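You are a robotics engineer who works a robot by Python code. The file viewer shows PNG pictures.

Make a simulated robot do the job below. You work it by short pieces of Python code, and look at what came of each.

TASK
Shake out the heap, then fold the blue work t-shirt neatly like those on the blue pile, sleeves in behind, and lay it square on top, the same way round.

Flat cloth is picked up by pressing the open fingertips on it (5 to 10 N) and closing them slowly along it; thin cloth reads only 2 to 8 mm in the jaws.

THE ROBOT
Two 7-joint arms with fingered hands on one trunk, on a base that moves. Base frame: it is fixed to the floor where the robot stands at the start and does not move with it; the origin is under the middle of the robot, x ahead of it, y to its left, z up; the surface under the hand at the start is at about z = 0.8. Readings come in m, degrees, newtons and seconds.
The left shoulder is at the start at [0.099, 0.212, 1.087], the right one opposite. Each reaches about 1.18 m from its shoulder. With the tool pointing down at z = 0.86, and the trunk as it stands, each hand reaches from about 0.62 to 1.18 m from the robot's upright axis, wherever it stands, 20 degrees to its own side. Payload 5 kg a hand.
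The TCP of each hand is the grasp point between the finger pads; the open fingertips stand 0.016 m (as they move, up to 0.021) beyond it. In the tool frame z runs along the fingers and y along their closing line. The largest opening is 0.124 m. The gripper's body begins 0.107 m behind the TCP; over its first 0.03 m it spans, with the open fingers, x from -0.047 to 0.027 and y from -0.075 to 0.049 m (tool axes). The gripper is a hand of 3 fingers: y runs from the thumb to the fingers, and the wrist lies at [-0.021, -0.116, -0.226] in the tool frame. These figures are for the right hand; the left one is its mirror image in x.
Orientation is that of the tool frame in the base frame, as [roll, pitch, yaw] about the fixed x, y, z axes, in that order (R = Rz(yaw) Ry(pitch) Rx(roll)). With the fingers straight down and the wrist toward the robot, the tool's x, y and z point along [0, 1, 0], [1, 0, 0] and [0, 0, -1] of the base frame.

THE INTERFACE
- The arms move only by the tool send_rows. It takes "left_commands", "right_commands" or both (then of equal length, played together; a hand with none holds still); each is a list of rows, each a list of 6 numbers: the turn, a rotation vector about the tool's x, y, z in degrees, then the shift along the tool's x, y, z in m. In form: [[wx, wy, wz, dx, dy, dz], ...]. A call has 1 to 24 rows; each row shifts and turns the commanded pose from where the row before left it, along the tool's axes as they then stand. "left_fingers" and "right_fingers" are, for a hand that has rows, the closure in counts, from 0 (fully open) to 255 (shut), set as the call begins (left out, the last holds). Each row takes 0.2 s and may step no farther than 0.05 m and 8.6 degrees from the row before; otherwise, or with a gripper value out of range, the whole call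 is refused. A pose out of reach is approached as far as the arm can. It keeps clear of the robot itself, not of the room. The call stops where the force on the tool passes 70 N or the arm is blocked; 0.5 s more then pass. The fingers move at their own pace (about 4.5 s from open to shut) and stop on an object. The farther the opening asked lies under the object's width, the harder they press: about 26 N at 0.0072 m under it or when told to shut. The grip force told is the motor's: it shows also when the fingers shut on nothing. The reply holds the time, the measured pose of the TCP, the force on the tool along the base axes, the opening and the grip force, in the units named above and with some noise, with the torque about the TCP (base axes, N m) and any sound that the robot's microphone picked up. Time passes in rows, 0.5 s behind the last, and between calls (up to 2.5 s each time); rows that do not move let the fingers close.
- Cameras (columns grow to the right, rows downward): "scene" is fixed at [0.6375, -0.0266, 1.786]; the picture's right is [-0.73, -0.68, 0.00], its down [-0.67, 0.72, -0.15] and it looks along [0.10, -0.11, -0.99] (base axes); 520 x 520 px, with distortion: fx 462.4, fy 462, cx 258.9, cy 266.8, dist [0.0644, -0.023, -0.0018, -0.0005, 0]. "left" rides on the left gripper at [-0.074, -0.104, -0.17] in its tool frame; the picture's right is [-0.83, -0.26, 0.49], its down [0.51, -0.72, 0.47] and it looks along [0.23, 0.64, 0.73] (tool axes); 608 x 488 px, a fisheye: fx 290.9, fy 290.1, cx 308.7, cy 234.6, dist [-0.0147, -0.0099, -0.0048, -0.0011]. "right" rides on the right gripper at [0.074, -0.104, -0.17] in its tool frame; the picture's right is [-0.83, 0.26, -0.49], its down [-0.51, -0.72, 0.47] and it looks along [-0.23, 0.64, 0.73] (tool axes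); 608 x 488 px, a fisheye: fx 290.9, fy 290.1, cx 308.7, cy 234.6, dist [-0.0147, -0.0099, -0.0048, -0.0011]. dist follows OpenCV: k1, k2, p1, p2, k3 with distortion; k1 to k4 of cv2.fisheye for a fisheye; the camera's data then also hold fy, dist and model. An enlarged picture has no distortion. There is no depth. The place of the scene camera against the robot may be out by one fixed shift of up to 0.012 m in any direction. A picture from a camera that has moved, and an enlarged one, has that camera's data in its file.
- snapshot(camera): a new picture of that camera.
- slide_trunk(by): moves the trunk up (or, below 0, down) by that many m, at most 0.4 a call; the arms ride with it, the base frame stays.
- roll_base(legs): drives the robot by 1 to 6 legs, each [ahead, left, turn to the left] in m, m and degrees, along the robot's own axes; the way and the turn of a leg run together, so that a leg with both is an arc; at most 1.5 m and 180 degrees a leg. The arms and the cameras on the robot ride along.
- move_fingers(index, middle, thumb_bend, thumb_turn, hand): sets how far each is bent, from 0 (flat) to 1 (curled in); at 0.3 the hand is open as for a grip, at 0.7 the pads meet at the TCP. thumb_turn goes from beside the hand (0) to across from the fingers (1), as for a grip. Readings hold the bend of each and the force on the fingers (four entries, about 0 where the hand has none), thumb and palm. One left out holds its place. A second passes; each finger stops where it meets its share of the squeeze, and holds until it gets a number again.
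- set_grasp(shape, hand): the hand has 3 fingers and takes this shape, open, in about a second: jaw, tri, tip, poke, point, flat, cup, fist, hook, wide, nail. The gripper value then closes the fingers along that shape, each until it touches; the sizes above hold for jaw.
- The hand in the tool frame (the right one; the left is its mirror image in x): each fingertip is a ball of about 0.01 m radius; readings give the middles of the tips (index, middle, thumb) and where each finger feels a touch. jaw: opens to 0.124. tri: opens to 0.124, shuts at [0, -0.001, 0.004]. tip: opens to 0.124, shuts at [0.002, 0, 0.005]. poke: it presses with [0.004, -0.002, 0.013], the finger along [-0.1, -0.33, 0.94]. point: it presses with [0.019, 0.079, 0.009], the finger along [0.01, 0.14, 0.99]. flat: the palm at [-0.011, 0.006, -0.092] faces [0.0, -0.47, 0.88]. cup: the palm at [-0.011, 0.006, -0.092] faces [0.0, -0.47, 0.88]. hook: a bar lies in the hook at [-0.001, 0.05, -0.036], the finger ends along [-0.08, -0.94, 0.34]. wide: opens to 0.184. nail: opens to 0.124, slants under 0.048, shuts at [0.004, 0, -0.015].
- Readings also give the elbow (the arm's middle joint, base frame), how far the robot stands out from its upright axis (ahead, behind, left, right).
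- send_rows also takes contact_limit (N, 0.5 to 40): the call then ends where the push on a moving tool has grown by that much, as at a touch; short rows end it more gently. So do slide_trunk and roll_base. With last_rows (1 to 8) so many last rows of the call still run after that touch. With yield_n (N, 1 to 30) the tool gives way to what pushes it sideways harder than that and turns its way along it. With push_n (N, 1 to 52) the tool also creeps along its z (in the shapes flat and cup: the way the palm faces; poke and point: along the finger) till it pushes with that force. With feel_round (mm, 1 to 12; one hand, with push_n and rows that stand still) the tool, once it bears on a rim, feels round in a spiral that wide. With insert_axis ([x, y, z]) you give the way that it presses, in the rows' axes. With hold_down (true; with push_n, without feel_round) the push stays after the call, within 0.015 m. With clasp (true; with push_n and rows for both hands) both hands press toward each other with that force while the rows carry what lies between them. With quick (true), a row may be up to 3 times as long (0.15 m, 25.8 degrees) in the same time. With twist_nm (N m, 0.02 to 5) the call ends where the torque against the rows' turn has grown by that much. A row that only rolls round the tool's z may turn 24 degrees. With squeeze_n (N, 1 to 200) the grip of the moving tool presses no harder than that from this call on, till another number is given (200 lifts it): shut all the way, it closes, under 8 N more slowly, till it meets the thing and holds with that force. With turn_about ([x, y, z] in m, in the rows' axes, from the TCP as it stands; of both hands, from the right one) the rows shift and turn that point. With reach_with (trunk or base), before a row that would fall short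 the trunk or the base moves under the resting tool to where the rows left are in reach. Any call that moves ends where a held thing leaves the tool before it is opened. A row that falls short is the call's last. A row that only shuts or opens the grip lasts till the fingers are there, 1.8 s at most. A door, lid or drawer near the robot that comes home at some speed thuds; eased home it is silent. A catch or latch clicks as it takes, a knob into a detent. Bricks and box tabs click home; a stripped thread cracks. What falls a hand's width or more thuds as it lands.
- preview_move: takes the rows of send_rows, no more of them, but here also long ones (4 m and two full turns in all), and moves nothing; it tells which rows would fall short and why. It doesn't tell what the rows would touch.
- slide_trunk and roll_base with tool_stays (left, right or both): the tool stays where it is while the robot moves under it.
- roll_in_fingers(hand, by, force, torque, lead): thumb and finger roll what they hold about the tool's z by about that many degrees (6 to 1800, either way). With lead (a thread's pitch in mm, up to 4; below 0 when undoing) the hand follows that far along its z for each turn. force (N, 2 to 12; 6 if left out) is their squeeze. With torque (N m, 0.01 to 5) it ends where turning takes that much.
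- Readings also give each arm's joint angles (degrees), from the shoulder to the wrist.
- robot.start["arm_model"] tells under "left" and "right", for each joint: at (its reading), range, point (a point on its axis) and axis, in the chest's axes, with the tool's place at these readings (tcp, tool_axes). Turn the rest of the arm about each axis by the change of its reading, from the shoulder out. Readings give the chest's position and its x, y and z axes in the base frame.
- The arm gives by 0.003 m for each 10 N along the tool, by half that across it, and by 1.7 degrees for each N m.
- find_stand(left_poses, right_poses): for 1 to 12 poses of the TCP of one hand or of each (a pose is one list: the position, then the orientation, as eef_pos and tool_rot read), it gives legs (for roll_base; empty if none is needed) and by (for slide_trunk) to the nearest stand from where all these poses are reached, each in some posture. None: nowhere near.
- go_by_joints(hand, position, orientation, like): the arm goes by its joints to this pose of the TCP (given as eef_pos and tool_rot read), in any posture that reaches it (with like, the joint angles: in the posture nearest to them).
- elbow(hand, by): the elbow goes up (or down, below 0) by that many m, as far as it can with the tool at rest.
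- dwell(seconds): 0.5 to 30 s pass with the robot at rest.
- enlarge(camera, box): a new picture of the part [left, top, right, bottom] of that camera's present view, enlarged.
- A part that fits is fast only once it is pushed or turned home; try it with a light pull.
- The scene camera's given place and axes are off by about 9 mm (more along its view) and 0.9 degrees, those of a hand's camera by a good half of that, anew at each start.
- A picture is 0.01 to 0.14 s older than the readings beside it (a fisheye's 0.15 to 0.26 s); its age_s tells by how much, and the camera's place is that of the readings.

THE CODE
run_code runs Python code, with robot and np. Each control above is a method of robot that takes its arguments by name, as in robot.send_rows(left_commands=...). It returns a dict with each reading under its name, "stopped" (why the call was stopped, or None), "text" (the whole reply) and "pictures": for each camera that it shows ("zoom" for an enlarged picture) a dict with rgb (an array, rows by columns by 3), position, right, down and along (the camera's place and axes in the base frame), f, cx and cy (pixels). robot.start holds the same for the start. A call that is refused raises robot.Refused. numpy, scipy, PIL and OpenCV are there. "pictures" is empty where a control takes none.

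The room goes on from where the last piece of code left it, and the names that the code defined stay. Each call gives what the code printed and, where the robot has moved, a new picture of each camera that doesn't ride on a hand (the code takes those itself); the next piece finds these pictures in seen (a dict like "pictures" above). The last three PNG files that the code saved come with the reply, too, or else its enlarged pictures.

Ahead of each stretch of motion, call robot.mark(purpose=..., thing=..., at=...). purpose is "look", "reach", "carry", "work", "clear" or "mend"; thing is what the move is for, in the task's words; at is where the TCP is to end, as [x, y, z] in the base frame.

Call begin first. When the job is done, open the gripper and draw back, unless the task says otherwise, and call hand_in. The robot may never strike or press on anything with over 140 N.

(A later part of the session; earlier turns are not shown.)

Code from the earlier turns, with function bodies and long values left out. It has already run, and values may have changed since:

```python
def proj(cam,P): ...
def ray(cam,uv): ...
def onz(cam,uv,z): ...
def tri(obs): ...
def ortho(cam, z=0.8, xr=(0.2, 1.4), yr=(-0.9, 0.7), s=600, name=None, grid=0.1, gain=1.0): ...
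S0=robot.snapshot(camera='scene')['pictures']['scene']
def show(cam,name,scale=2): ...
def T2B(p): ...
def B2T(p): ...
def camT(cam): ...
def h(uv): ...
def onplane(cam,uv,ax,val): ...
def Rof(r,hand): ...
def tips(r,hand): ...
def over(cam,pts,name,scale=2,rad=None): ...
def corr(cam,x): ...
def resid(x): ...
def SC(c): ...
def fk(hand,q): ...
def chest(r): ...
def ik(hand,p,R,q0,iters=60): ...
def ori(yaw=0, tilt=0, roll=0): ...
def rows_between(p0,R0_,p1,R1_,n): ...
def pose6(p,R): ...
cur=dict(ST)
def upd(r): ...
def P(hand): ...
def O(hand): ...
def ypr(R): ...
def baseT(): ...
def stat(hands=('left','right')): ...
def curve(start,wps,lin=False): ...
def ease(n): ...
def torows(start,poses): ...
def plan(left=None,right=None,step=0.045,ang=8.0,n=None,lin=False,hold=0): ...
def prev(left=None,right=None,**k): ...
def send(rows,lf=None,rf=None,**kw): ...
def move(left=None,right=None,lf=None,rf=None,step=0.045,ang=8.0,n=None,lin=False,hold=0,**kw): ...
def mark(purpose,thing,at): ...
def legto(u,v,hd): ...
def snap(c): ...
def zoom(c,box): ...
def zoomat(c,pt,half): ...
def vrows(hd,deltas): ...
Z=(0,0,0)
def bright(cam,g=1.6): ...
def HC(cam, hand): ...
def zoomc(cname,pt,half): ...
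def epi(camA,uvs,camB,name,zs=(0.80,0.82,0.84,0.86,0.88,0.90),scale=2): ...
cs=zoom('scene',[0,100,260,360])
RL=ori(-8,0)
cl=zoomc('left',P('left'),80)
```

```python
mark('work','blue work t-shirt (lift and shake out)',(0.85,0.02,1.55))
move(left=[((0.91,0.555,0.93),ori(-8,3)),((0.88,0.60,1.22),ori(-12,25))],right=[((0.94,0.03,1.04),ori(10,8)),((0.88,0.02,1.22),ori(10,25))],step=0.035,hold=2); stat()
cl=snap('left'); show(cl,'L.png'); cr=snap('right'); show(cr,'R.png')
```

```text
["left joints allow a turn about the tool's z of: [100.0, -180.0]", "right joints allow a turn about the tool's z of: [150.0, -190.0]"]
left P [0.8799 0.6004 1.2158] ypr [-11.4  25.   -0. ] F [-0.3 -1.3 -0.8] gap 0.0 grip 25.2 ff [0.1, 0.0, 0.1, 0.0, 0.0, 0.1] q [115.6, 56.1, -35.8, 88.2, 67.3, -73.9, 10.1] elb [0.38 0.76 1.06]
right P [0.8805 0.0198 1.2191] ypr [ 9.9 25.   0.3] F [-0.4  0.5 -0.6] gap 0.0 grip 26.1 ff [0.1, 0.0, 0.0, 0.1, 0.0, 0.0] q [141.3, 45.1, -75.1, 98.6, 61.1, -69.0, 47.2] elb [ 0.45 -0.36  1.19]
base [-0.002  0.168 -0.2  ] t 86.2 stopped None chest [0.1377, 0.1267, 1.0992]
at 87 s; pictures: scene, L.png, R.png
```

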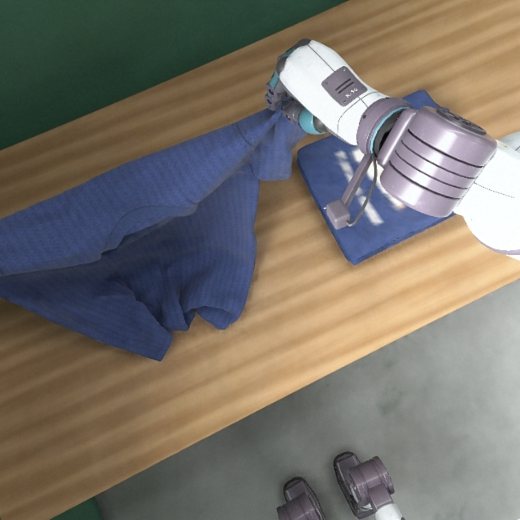

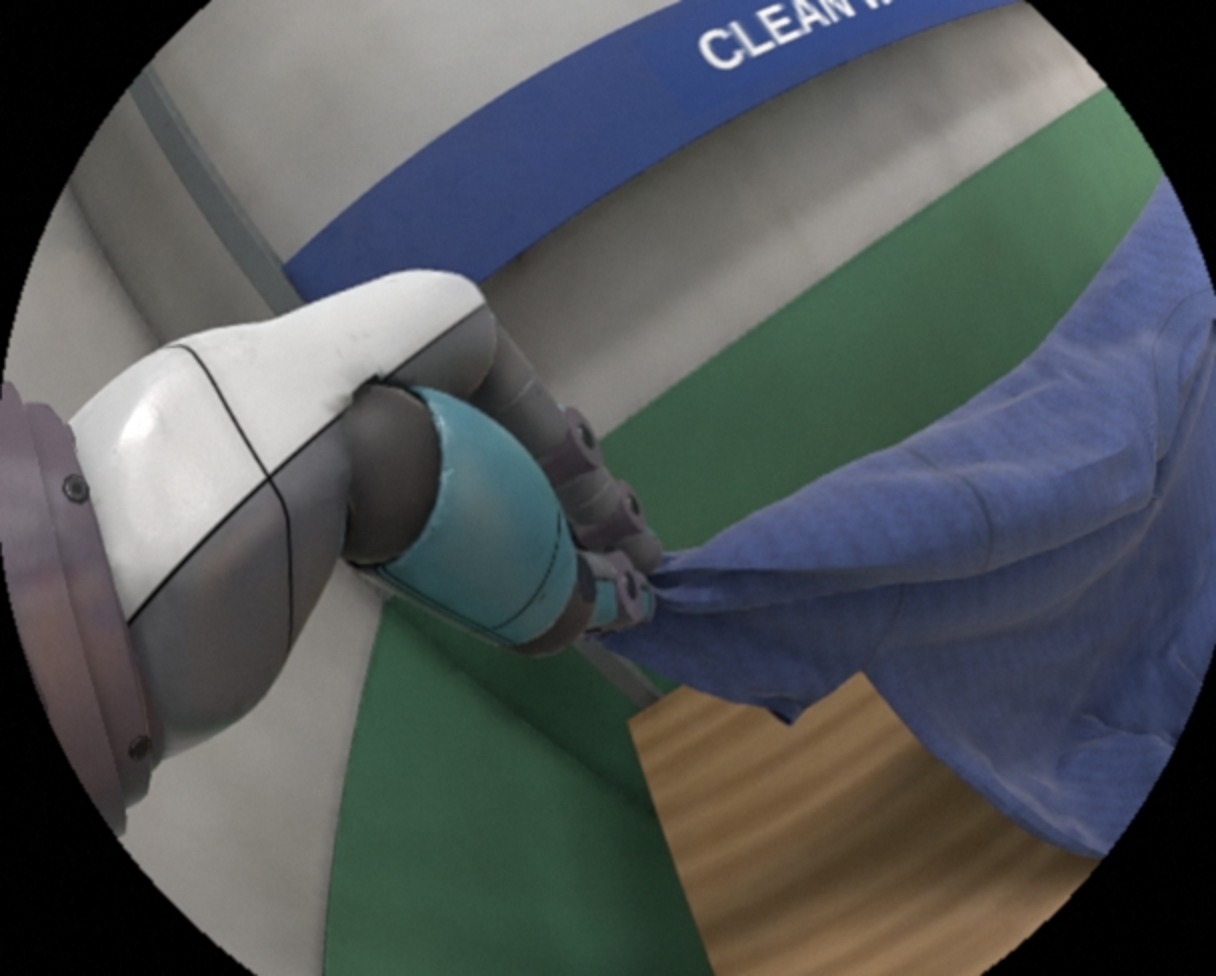

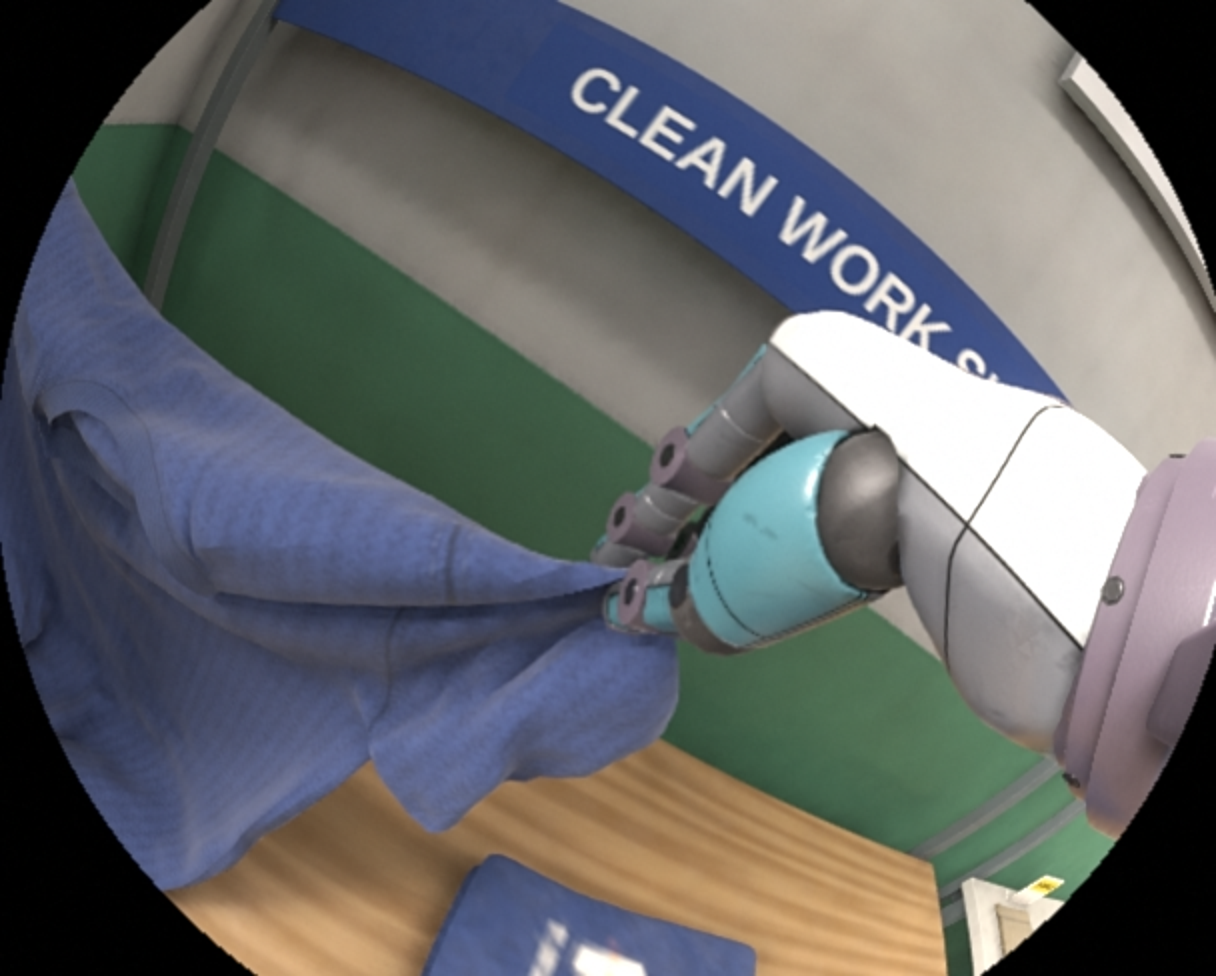

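```python
wl=[((0.80,0.615,1.52),ori(-12,52))]; wr=[((0.80,0.015,1.52),ori(10,52))]
move(left=wl,right=wr,step=0.045,hold=1); stat()
d=[(0,0,.08),Z,(0,0,-.12),Z,(0,0,.12),Z,(0,0,-.12),Z,(0,0,.12),Z,(0,0,-.10),Z,Z,Z]
send({'left':vrows('left',d),'right':vrows('right',d)},quick=True); stat()
cl=snap('left'); show(cl,'L.png'); cr=snap('right'); show(cr,'R.png')
```

```text
["left joints allow a turn about the tool's z of: [100.0, -120.0]", "right joints allow a turn about the tool's z of: [90.0, -150.0]"]
left P [0.8009 0.6136 1.5204] ypr [-12.2  52.1  -0. ] F [-1.7 -2.  -0.6] gap 0.0 grip 25.7 ff [0.0, 0.0, 0.0, 0.0, 0.1, 0.0] q [133.7, 52.3, -28.3, 83.5, 65.5, -70.1, 7.8] elb [0.4  0.75 1.16]
right P [0.7993 0.0155 1.5204] ypr [10.1 52.1  0.2] F [-0.3  0.7 -0.4] gap 0.0 grip 25.7 ff [0.1, 0.0, 0.0, 0.0, 0.0, 0.0] q [152.7, 43.0, -62.3, 97.0, 52.6, -68.6, 46.0] elb [ 0.42 -0.35  1.27]
base [-0.002  0.168 -0.2  ] t 89.8 stopped None chest [0.1373, 0.1266, 1.0993]
["left joints allow a turn about the tool's z of: [110.0, -120.0]", "right joints allow a turn about the tool's z of: [100.0, -160.0]"]
left P [0.8011 0.6141 1.4998] ypr [-12.3  52.1  -0. ] F [-1.1 -1.4 -0.9] gap 0.0 grip 25.8 ff [0.1, 0.1, 0.0, 0.0, 0.1, 0.1] q [131.0, 54.0, -27.8, 86.1, 66.0, -68.6, 8.9] elb [0.39 0.76 1.14]
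right P [0.7992 0.0156 1.5   ] ypr [10.  52.2  0.2] F [ 0.2  0.7 -0.1] gap 0.0 grip 26.0 ff [0.0, 0.0, 0.0, 0.0, 0.0, 0.0] q [148.7, 43.1, -58.7, 99.5, 50.2, -70.1, 46.1] elb [ 0.43 -0.35  1.25]
base [-0.002  0.168 -0.1  ] t 94.1 stopped None chest [0.1377, 0.1267, 1.0987]
at 95 s; pictures: scene, L.png, R.png
```

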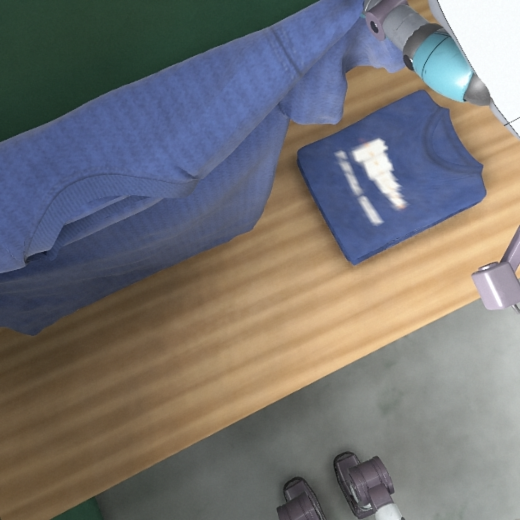

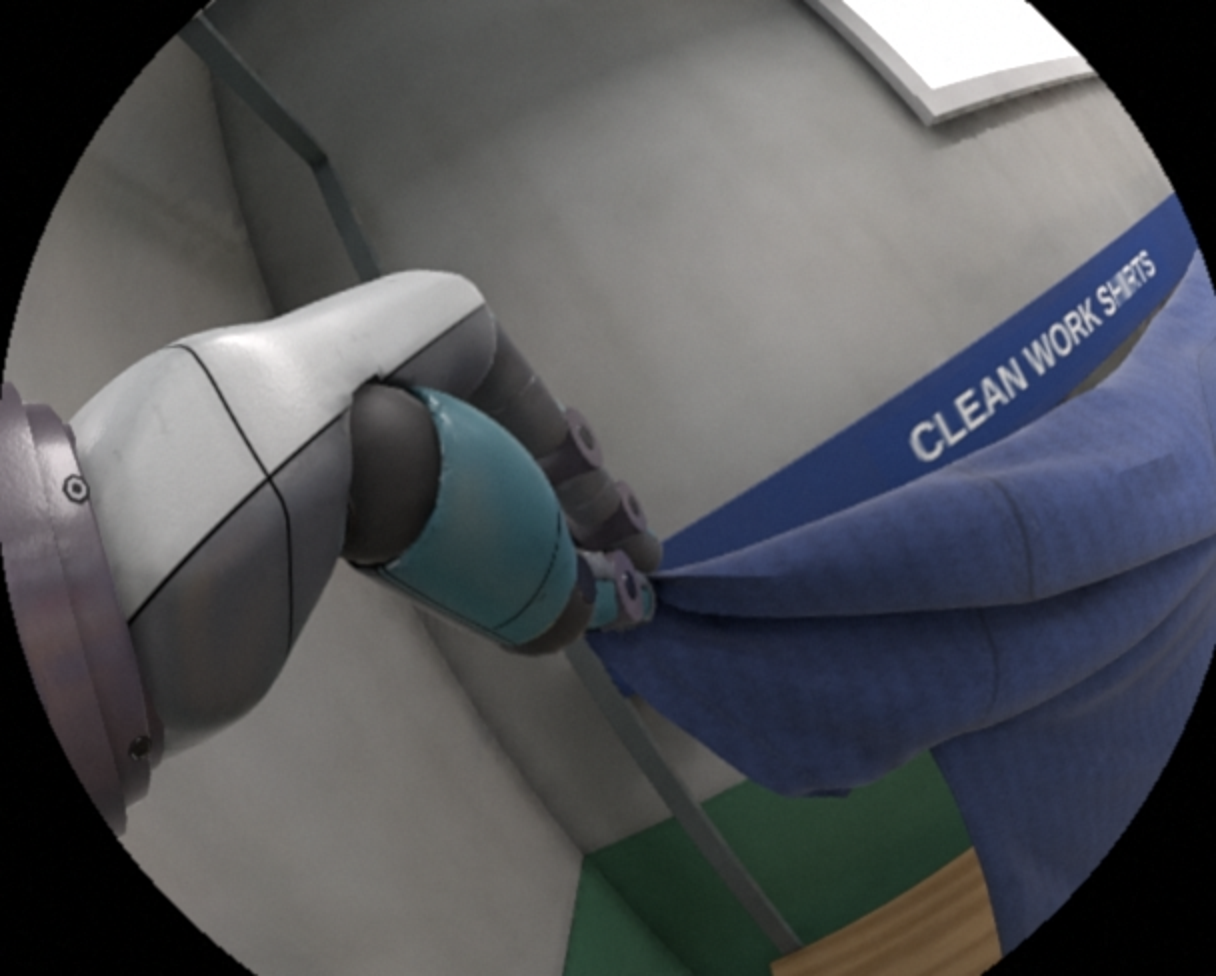

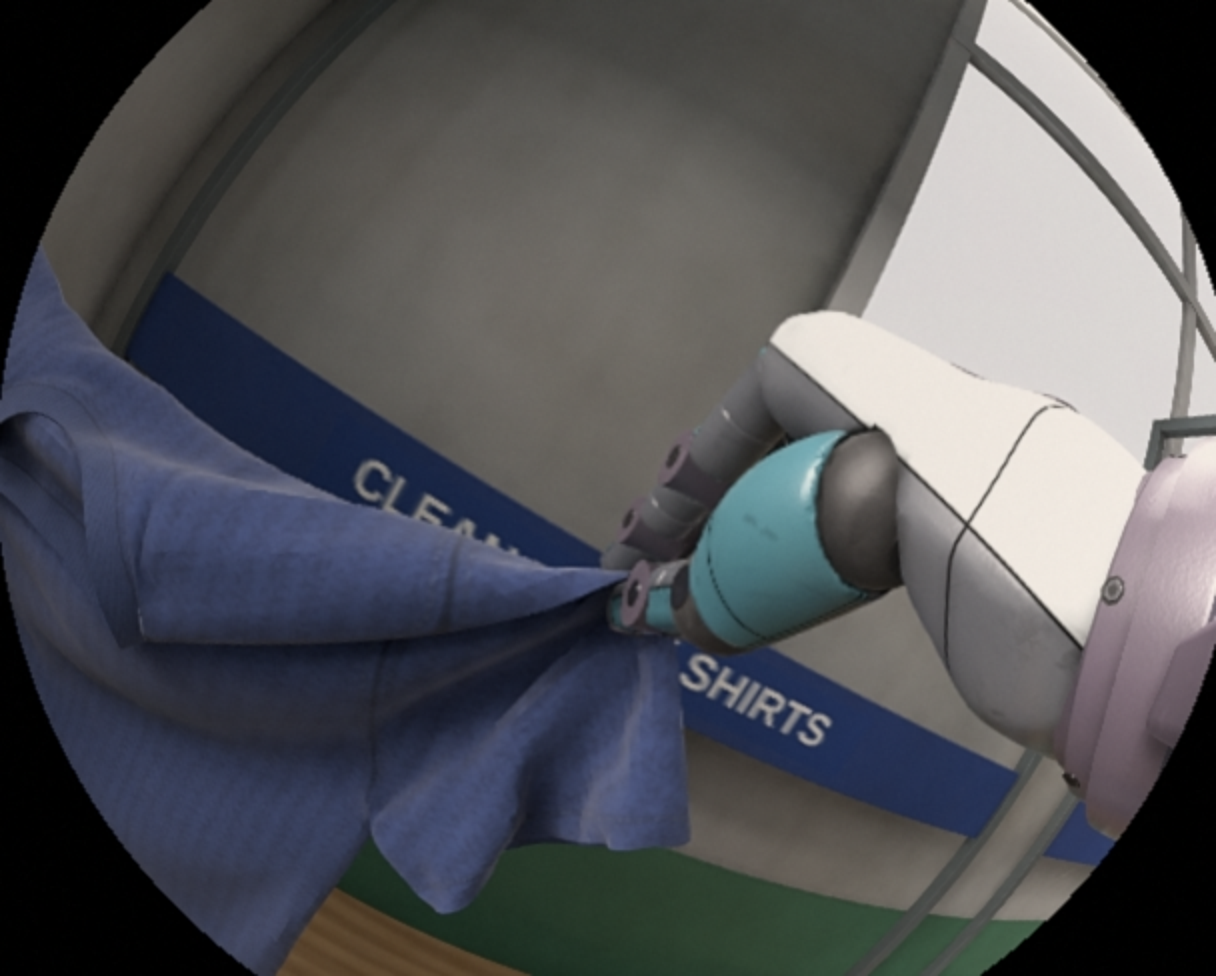

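```python
cs=snap('scene'); 
for uv in [(250,232),(38,335),(197,178),(27,262),(288,122)]: print(uv,onplane(cs,uv,0,0.80).round(3))
for u0,tl in [(0.46,52),(0.46,35),(0.52,40),(0.56,40)]:
    wl=[((u0+.05,0.614,1.48),ori(-20,tl)),((u0,0.614,1.36),ori(-25,tl))]; wr=[((u0+.05,0.015,1.48),ori(20,tl)),((u0,0.015,1.36),ori(25,tl))]
    print(u0,tl); prev(left=wl,right=wr)
```

```text
(250, 232) [0.8   0.109 0.954]
(38, 335) [0.8   0.547 0.912]
(197, 178) [0.8   0.171 1.308]
(27, 262) [0.8   0.38  1.283]
(288, 122) [0.8   0.061 1.346]
0.46 52
14 rows; every row is in reach
left fingertips at the last pose, as now bent (base frame): [[0.648, 0.398, 1.362], [0.664, 0.415, 1.361], [0.648, 0.412, 1.351]]
right fingertips at the last pose, as now bent (base frame): [[0.444, -0.143, 1.363], [0.441, -0.167, 1.361], [0.434, -0.153, 1.352]]
0.46 35
14 rows; every row is in reach
left fingertips at the last pose, as now bent (base frame): [[0.647, 0.398, 1.36], [0.664, 0.415, 1.359], [0.646, 0.414, 1.352]]
right fingertips at the last pose, as now bent (base frame): [[0.444, -0.143, 1.36], [0.441, -0.167, 1.359], [0.431, -0.153, 1.353]]
0.52 40
12 rows; every row is in reach
left fingertips at the last pose, as now bent (base frame): [[0.704, 0.376, 1.36], [0.72, 0.393, 1.36], [0.702, 0.392, 1.352]]
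right fingertips at the last pose, as now bent (base frame): [[0.5, -0.165, 1.361], [0.497, -0.189, 1.36], [0.488, -0.174, 1.353]]
0.56 40
11 rows; every row is in reach
left fingertips at the last pose, as now bent (base frame): [[0.741, 0.362, 1.36], [0.758, 0.379, 1.36], [0.74, 0.377, 1.351]]
right fingertips at the last pose, as now bent (base frame): [[0.537, -0.179, 1.361], [0.535, -0.203, 1.36], [0.525, -0.189, 1.353]]
at 96 s; pictures: scene
```

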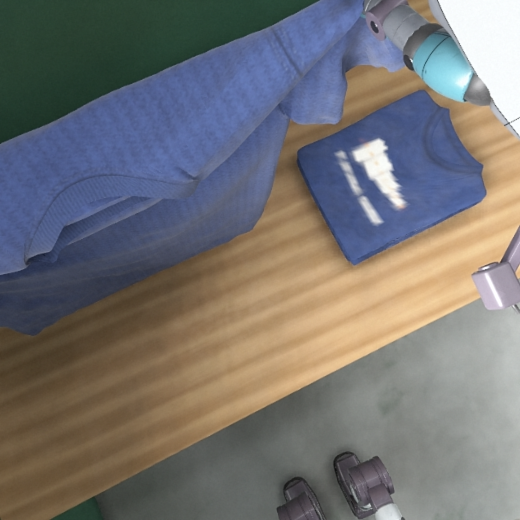

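```python
mark('work','blue work t-shirt (lay out flat, print down)',(1.08,0.02,0.83))
r=upd(robot.roll_base(legs=[legto(-0.15,0.168,0)])); stat()
wl=[((0.50,0.618,1.43),ori(-20,42)),((0.425,0.618,1.33),ori(-24,35)),((0.43,0.618,1.16),ori(-24,22))]
wr=[((0.50,0.02,1.48),ori(20,42)),((0.425,0.02,1.38),ori(24,35)),((0.43,0.02,1.21),ori(24,22))]
prev(left=wl,right=wr)
```

```text
left P [0.6523 0.6165 1.499 ] ypr [-12.2  51.8   0.2] F [-0.9 -1.6 -0.7] gap 0.0 grip 25.8 ff [0.0, 0.1, 0.0, 0.0, 0.1, 0.1] q [131.1, 54.0, -27.9, 86.1, 66.1, -68.9, 8.7] elb [0.24 0.76 1.14]
right P [0.6524 0.0174 1.4992] ypr [10.3 52.1 -0.2] F [-0.1  0.4 -0.4] gap 0.0 grip 25.7 ff [0.0, 0.0, 0.1, 0.0, 0.1, 0.0] q [148.7, 43.2, -58.7, 99.5, 50.3, -70.1, 45.8] elb [ 0.28 -0.35  1.25]
base [-0.144  0.168  0.2  ] t 98.0 stopped None chest [0.0001, 0.1799, 1.0988]
13 rows; every row is in reach
left fingertips at the last pose, as now bent (base frame): [[0.621, 0.412, 1.157], [0.637, 0.43, 1.157], [0.618, 0.429, 1.153]]
right fingertips at the last pose, as now bent (base frame): [[0.417, -0.127, 1.208], [0.414, -0.151, 1.208], [0.403, -0.137, 1.204]]
at 98 s; pictures: scene
```

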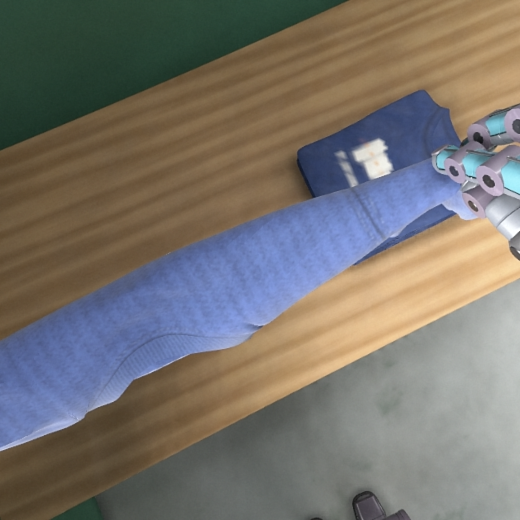

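```python
print('wall',onz(SC(S0),(100,505),0.0).round(3),onz(SC(S0),(104,519),0.0).round(3))
move(left=wl[:2],right=wr[:2],step=0.035); stat(); print(cur['stands out'])
cl=snap('left'); show(cl,'L.png',1); cr=snap('right'); show(cr,'R.png',1)
```

```text
wall [0.342 0.926 0.   ] [0.293 0.931 0.   ]
["left joints allow a turn about the tool's z of: [100.0, -80.0]", "right joints allow a turn about the tool's z of: [60.0, -150.0]", 'the left forearm leant on something, up to 9 N']
left P [0.4244 0.6164 1.3304] ypr [-24.1  35.    0.2] F [-1.1 -1.2 -0.6] gap 0.0 grip 25.5 ff [0.0, 0.0, 0.0, 0.1, 0.0, 0.0] q [99.0, 92.7, -12.4, 112.3, 108.1, -63.2, 5.9] elb [-0.05  0.86  1.12]
right P [0.4248 0.0194 1.381 ] ypr [23.8 34.9  0.1] F [-0.3  0.6 -0.5] gap 0.0 grip 26.1 ff [0.1, 0.1, 0.0, 0.0, 0.0, 0.1] q [148.7, 57.0, -49.7, 123.5, 81.5, -82.2, 48.0] elb [ 0.2  -0.43  1.22]
base [-0.144  0.168  0.2  ] t 104.5 stopped None chest [-0.0007, 0.1795, 1.0989]
[0.62, 0.3, 0.77, 0.69]
at 106 s; pictures: scene, L.png, R.png
```

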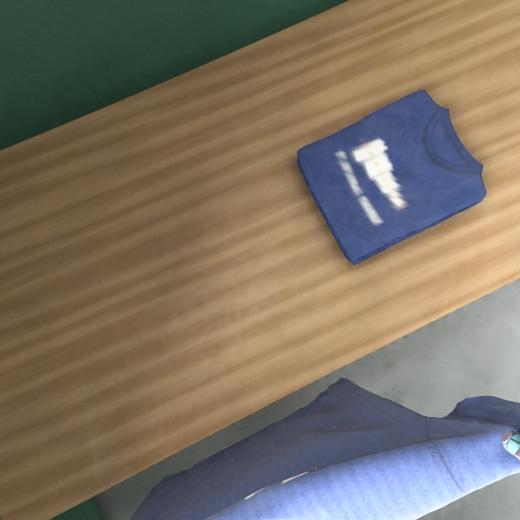

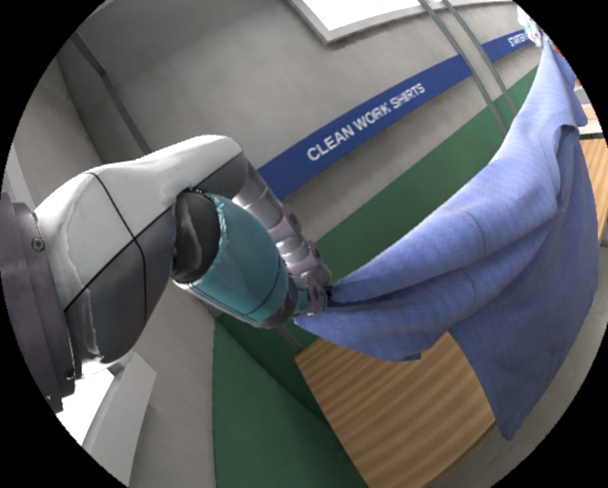

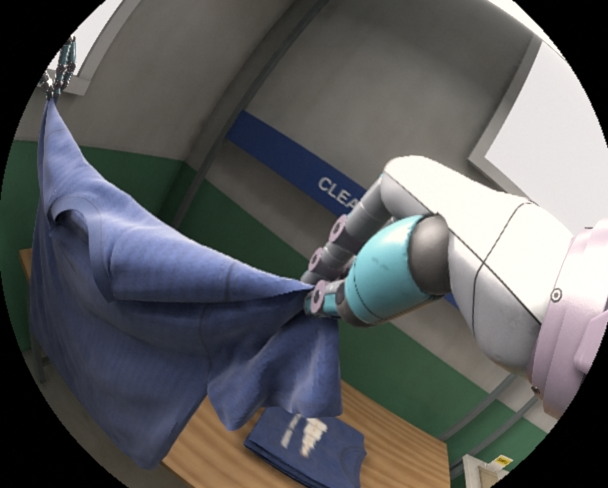

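```python
mark('mend','left elbow clear of the wall',P('left')+[0,-0.07,0])
r=upd(robot.roll_base(legs=[[0,-0.07,0]])); stat(); print(r['text'][-300:])
wl=[((0.46,0.57,1.16),ori(-22,25)),((0.58,0.61,1.02),ori(-18,20)),((0.87,0.618,0.92),ori(-10,20))]
wr=[((0.47,-0.028,1.21),ori(22,25)),((0.62,0.012,1.04),ori(18,20)),((0.92,0.022,0.93),ori(10,20))]
prev(left=wl,right=wr)
```

```text
left P [0.4252 0.5439 1.3305] ypr [-24.1  35.    0.4] F [-0.7 -1.3  0. ] gap 0.0 grip 26.2 ff [0.0, 0.0, 0.0, 0.0, 0.0, 0.0] q [99.0, 92.7, -12.4, 112.3, 108.0, -63.2, 5.9] elb [-0.04  0.79  1.12]
right P [ 0.4246 -0.053   1.3807] ypr [23.8 34.9  0.2] F [-0.2  0.3 -0.5] gap 0.0 grip 25.9 ff [0.1, 0.1, 0.1, 0.0, 0.0, 0.0] q [148.7, 57.1, -49.7, 123.6, 81.5, -82.1, 48.1] elb [ 0.2  -0.5   1.22]
base [-0.148  0.1   -0.1  ] t 107.0 stopped None chest [-0.0269, 0.112, 1.0989]
t forearm leant on something, up to 6 N
trunk travel left (down, up): [-0.276, 0.288]
robot x, y, heading: [-0.1023, 0.1469, -21.1]
stands out: [0.62, 0.3, 0.77, 0.69]
chest position: [-0.0269, 0.112, 1.0989]
chest axes: [[0.754, -0.2898, -0.5895], [0.3597, 0.9331, 0.0013], [0.5497, -0.213, 0.8078]]
19 rows; every row is in reach
left fingertips at the last pose, as now bent (base frame): [[1.034, 0.255, 0.916], [1.046, 0.276, 0.916], [1.027, 0.271, 0.912]]
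right fingertips at the last pose, as now bent (base frame): [[0.878, -0.304, 0.927], [0.869, -0.326, 0.927], [0.861, -0.31, 0.924]]
at 107 s; pictures: scene
```

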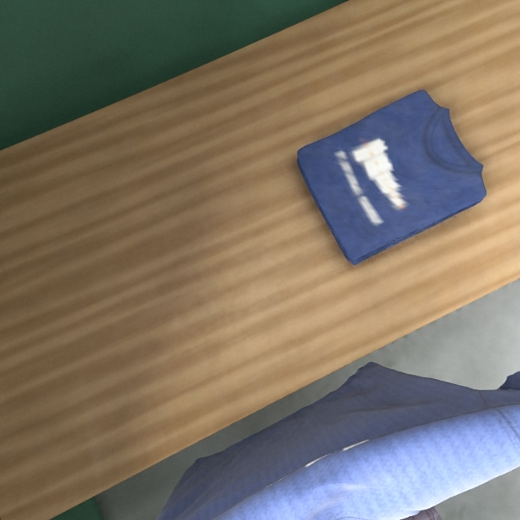

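```python
mark('work','blue work t-shirt (lay out flat, print down)',(1.08,0.02,0.83))
wl=[((0.44,0.61,1.20),ori(-22,27)),((0.56,0.618,1.03),ori(-18,20)),((0.86,0.618,0.92),ori(-10,20))]
wr=[((0.45,0.013,1.25),ori(22,27)),((0.60,0.021,1.05),ori(18,20)),((0.91,0.022,0.94),ori(10,20))]
move(left=wl,right=wr,step=0.036); stat()
cs=snap('scene'); ortho(bright(cs,1.3),z=0.81,xr=(0.35,1.3),yr=(-0.2,0.8),s=1000,name='o0.png')
cl=snap('left'); show(cl,'L.png',1); cr=snap('right'); show(cr,'R.png',1)
```

```text
["left joints allow a turn about the tool's z of: [50.0, -140.0]", "right joints allow a turn about the tool's z of: [110.0, -80.0]"]
left P [0.8599 0.6181 0.9192] ypr [-10.1  20.3   0. ] F [-0.9 -1.4  0.3] gap 0.0 grip 25.4 ff [0.0, 0.0, 0.0, 0.1, 0.0, 0.0] q [103.0, 52.4, -46.8, 65.2, 73.0, -48.4, -7.5] elb [0.25 0.67 0.99]
right P [0.91   0.0221 0.9398] ypr [10.1 20.3 -0.1] F [-0.5  0.5 -0.3] gap 0.0 grip 25.8 ff [0.0, 0.0, 0.0, 0.0, 0.0, 0.0] q [120.5, 27.7, -77.1, 72.6, 45.8, -52.1, 44.0] elb [ 0.39 -0.31  1.05]
base [-0.148  0.1   -0.1  ] t 113.9 stopped None chest [-0.0263, 0.1135, 1.0988]
at 115 s; pictures: scene, o0.png, L.png, R.png
```

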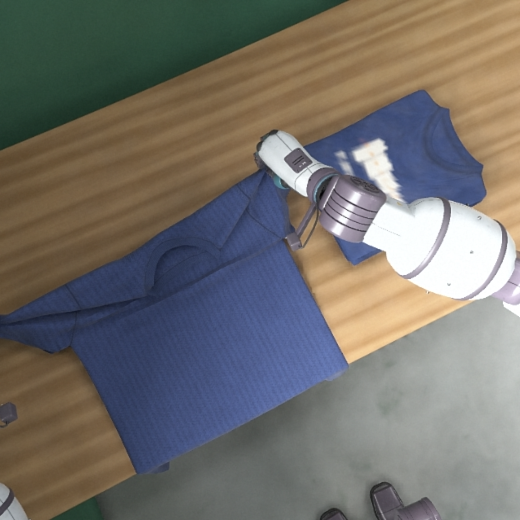

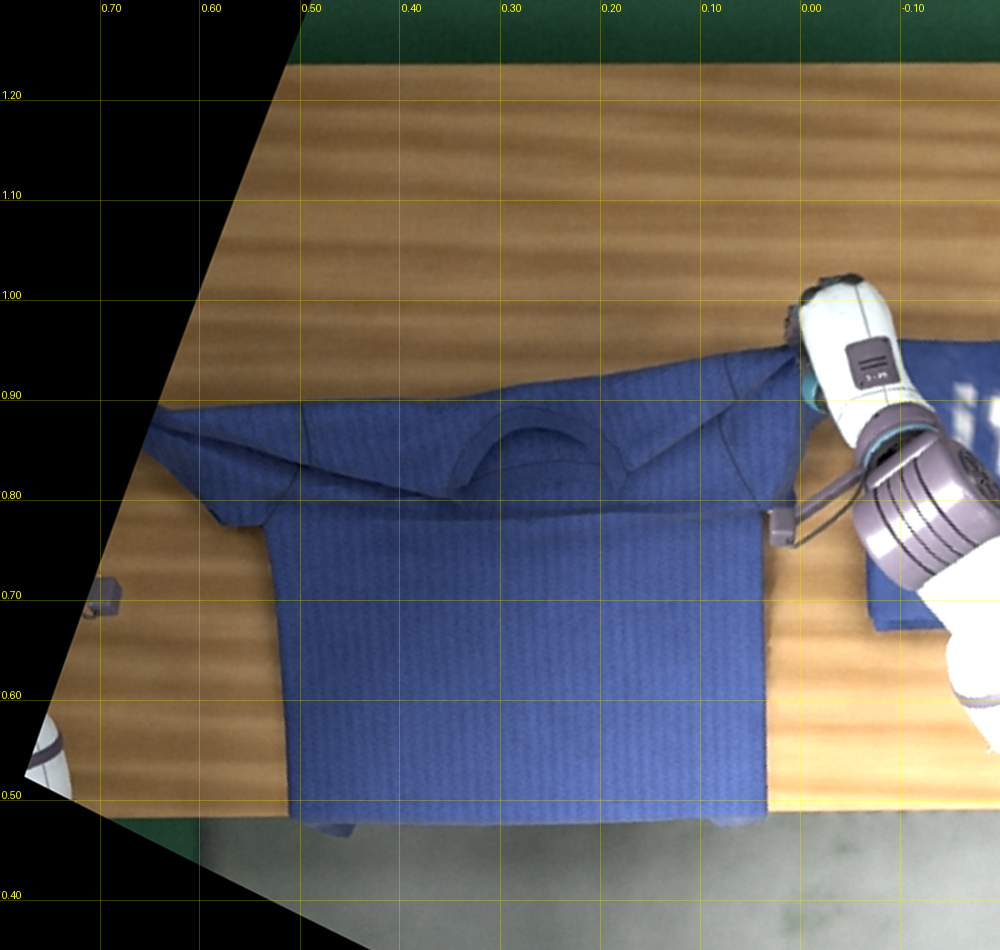

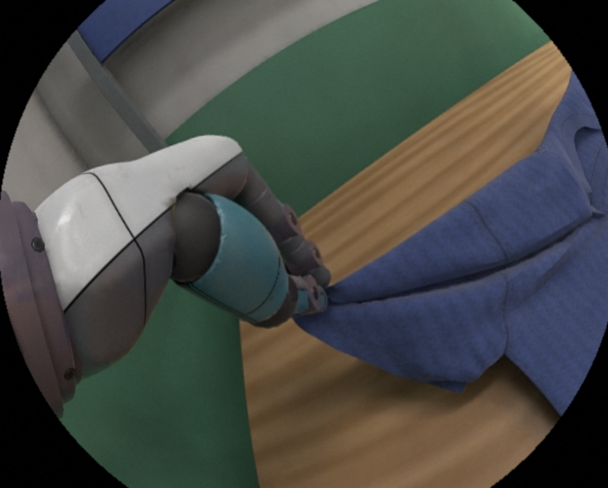

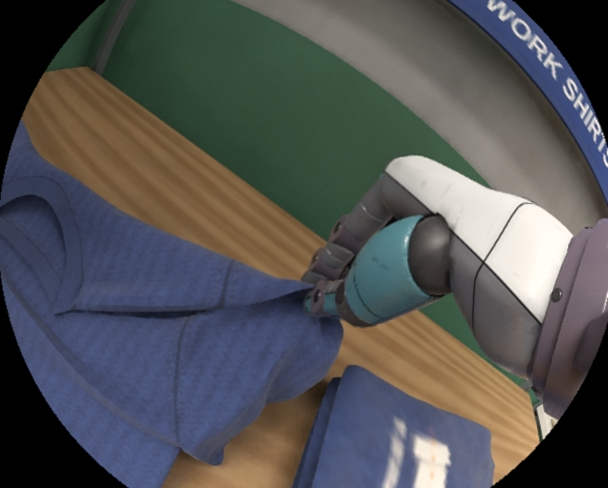

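```python
r=upd(robot.roll_base(legs=[[0.12,0.0,0]])); stat()
cs=snap('scene'); ortho(bright(cs,1.3),z=0.81,xr=(0.35,1.3),yr=(-0.2,0.8),s=1000,name='o0.png')
cz=zoom('scene',[110,330,370,520]); show(bright(cz,1.3),'z1.png')
```

```text
left P [0.9808 0.6173 0.9201] ypr [-10.   20.1  -0.3] F [-0.9 -0.8  0. ] gap 0.0 grip 25.7 ff [0.1, 0.0, 0.0, 0.1, 0.1, 0.0] q [103.2, 52.3, -46.8, 64.9, 73.1, -48.7, -7.6] elb [0.37 0.67 0.99]
right P [1.0305 0.021  0.9413] ypr [10.1 20.1 -0.3] F [-0.3  0.5  0. ] gap 0.0 grip 26.2 ff [0.0, 0.1, 0.0, 0.0, 0.0, 0.0] q [120.6, 27.7, -77.1, 72.6, 46.0, -52.3, 43.7] elb [ 0.51 -0.31  1.05]
base [-0.028  0.092  0.   ] t 116.4 stopped None chest [0.0862, 0.0699, 1.0991]
at 118 s; pictures: scene, o0.png, z1.png
```

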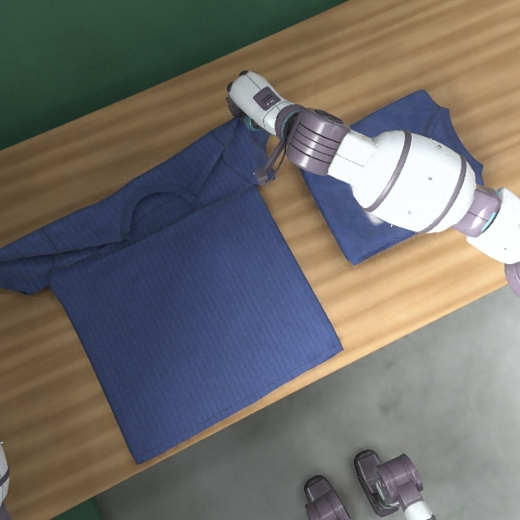

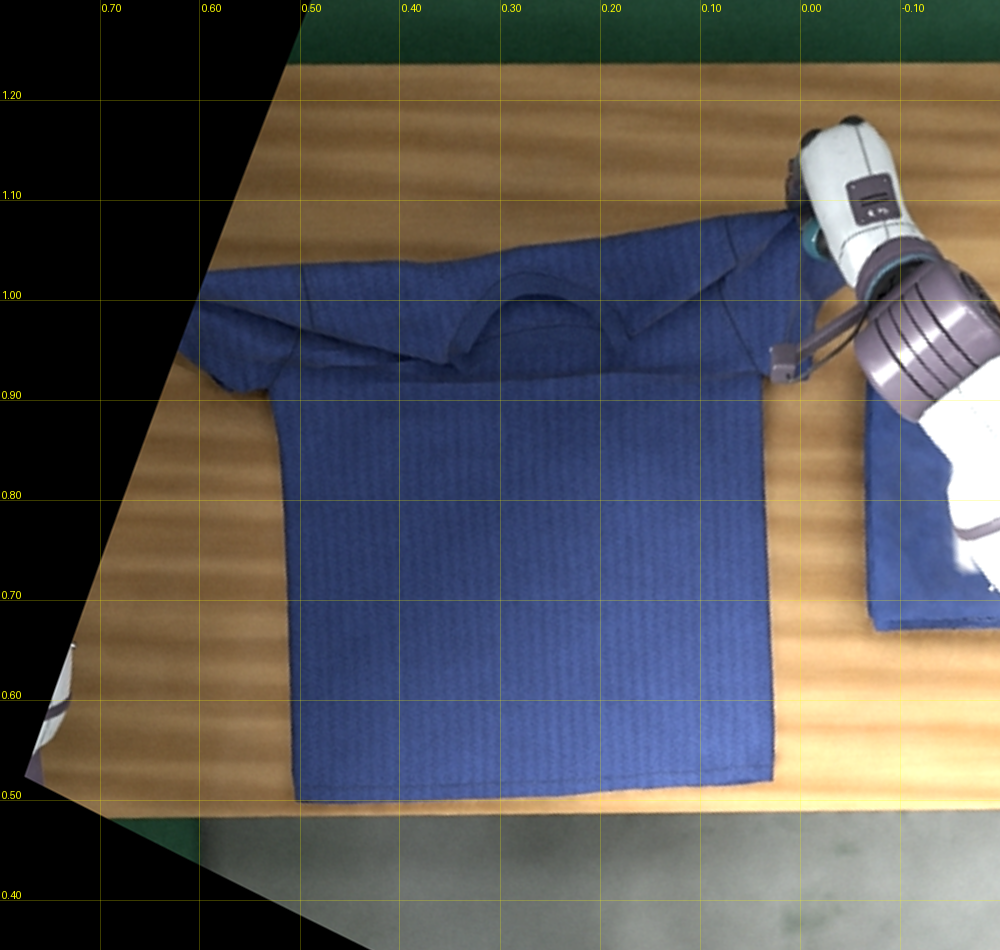

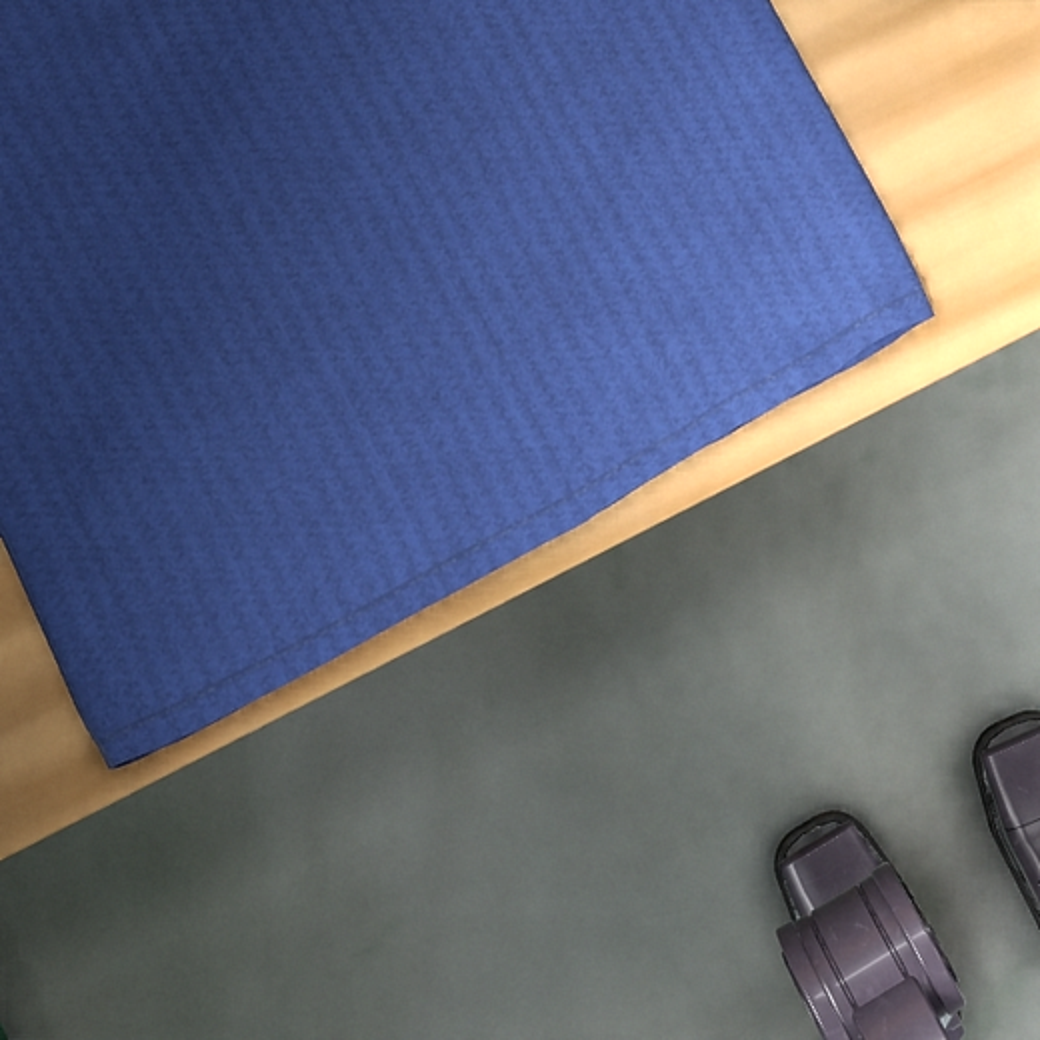

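```python
wl=[((1.005,0.619,0.865),ori(-10,16)),((1.012,0.620,0.832),ori(-10,12))]
wr=[((1.062,0.022,0.875),ori(8,18)),((1.075,0.022,0.838),ori(5,16))]
prev(left=wl,right=wr)
move(left=wl,right=wr,step=0.02); stat()
mark('clear','sleeves of the blue work t-shirt',(1.04,0.04,0.93))
send({'left':[[0.]*6]*2,'right':[[0.]*6]*2},lf=170,rf=170)
move(left=[((1.008,0.618,0.88),None),((0.99,0.60,0.94),ori(-15,15))],right=[((1.072,0.022,0.885),None),((1.04,0.02,0.95),ori(15,15))],step=0.03,hold=1); stat()
cs=snap('scene'); ortho(bright(cs,1.3),z=0.81,xr=(0.35,1.3),yr=(-0.2,0.8),s=1000,name='o0.png')
cl=snap('left'); show(cl,'L.png'); cr=snap('right'); show(cr,'R.png')
```

```text
3 rows; every row is in reach
left fingertips at the last pose, as now bent (base frame): [[1.167, 0.206, 0.827], [1.179, 0.226, 0.827], [1.16, 0.222, 0.825]]
right fingertips at the last pose, as now bent (base frame): [[1.024, -0.36, 0.834], [1.012, -0.381, 0.834], [1.007, -0.364, 0.831]]
["left joints allow a turn about the tool's z of: [30.0, -110.0]", "right joints allow a turn about the tool's z of: [70.0, -60.0]"]
left P [1.0124 0.6206 0.8314] ypr [-10.   11.9  -0.1] F [-0.6 -0.7  0.2] gap 0.0 grip 25.7 ff [0.1, 0.0, 0.1, 0.0, 0.0, 0.0] q [104.9, 43.7, -48.5, 48.8, 73.2, -51.3, -16.2] elb [0.42 0.62 0.98]
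right P [1.0764 0.0221 0.837 ] ypr [ 5.  16.1  0. ] F [-0.2  0.   0.1] gap 0.0 grip 25.5 ff [0.0, 0.0, 0.1, 0.0, 0.0, 0.0] q [116.1, 19.9, -78.2, 57.4, 43.9, -48.4, 43.9] elb [ 0.53 -0.25  1.02]
base [-0.027  0.092  0.   ] t 120.2 stopped None chest [0.087, 0.0696, 1.0995]
["left joints allow a turn about the tool's z of: [30.0, -110.0]", "right joints allow a turn about the tool's z of: [70.0, -60.0]"]
["left joints allow a turn about the tool's z of: [40.0, -130.0]", "right joints allow a turn about the tool's z of: [100.0, -60.0]"]
left P [0.9905 0.5993 0.9391] ypr [-15.  15.   0.] F [-0.2 -0.3 -0.2] gap 0.0419 grip 0.1 ff [0.0, 0.0, 0.0, 0.1, 0.1, 0.0] q [108.6, 47.9, -47.3, 58.2, 75.8, -57.1, -15.1] elb [0.4  0.64 1.01]
right P [1.04   0.0194 0.9498] ypr [15.  15.1  0. ] F [-0.1 -0.6  0.4] gap 0.0416 grip 0.1 ff [0.1, 0.1, 0.1, 0.0, 0.0, 0.0] q [122.0, 25.4, -75.2, 65.4, 57.7, -52.9, 29.7] elb [ 0.52 -0.29  1.06]
base [-0.027  0.092  0.   ] t 123.3 stopped None chest [0.0873, 0.0698, 1.0994]
at 123 s; pictures: scene, o0.png, L.png, R.png
```

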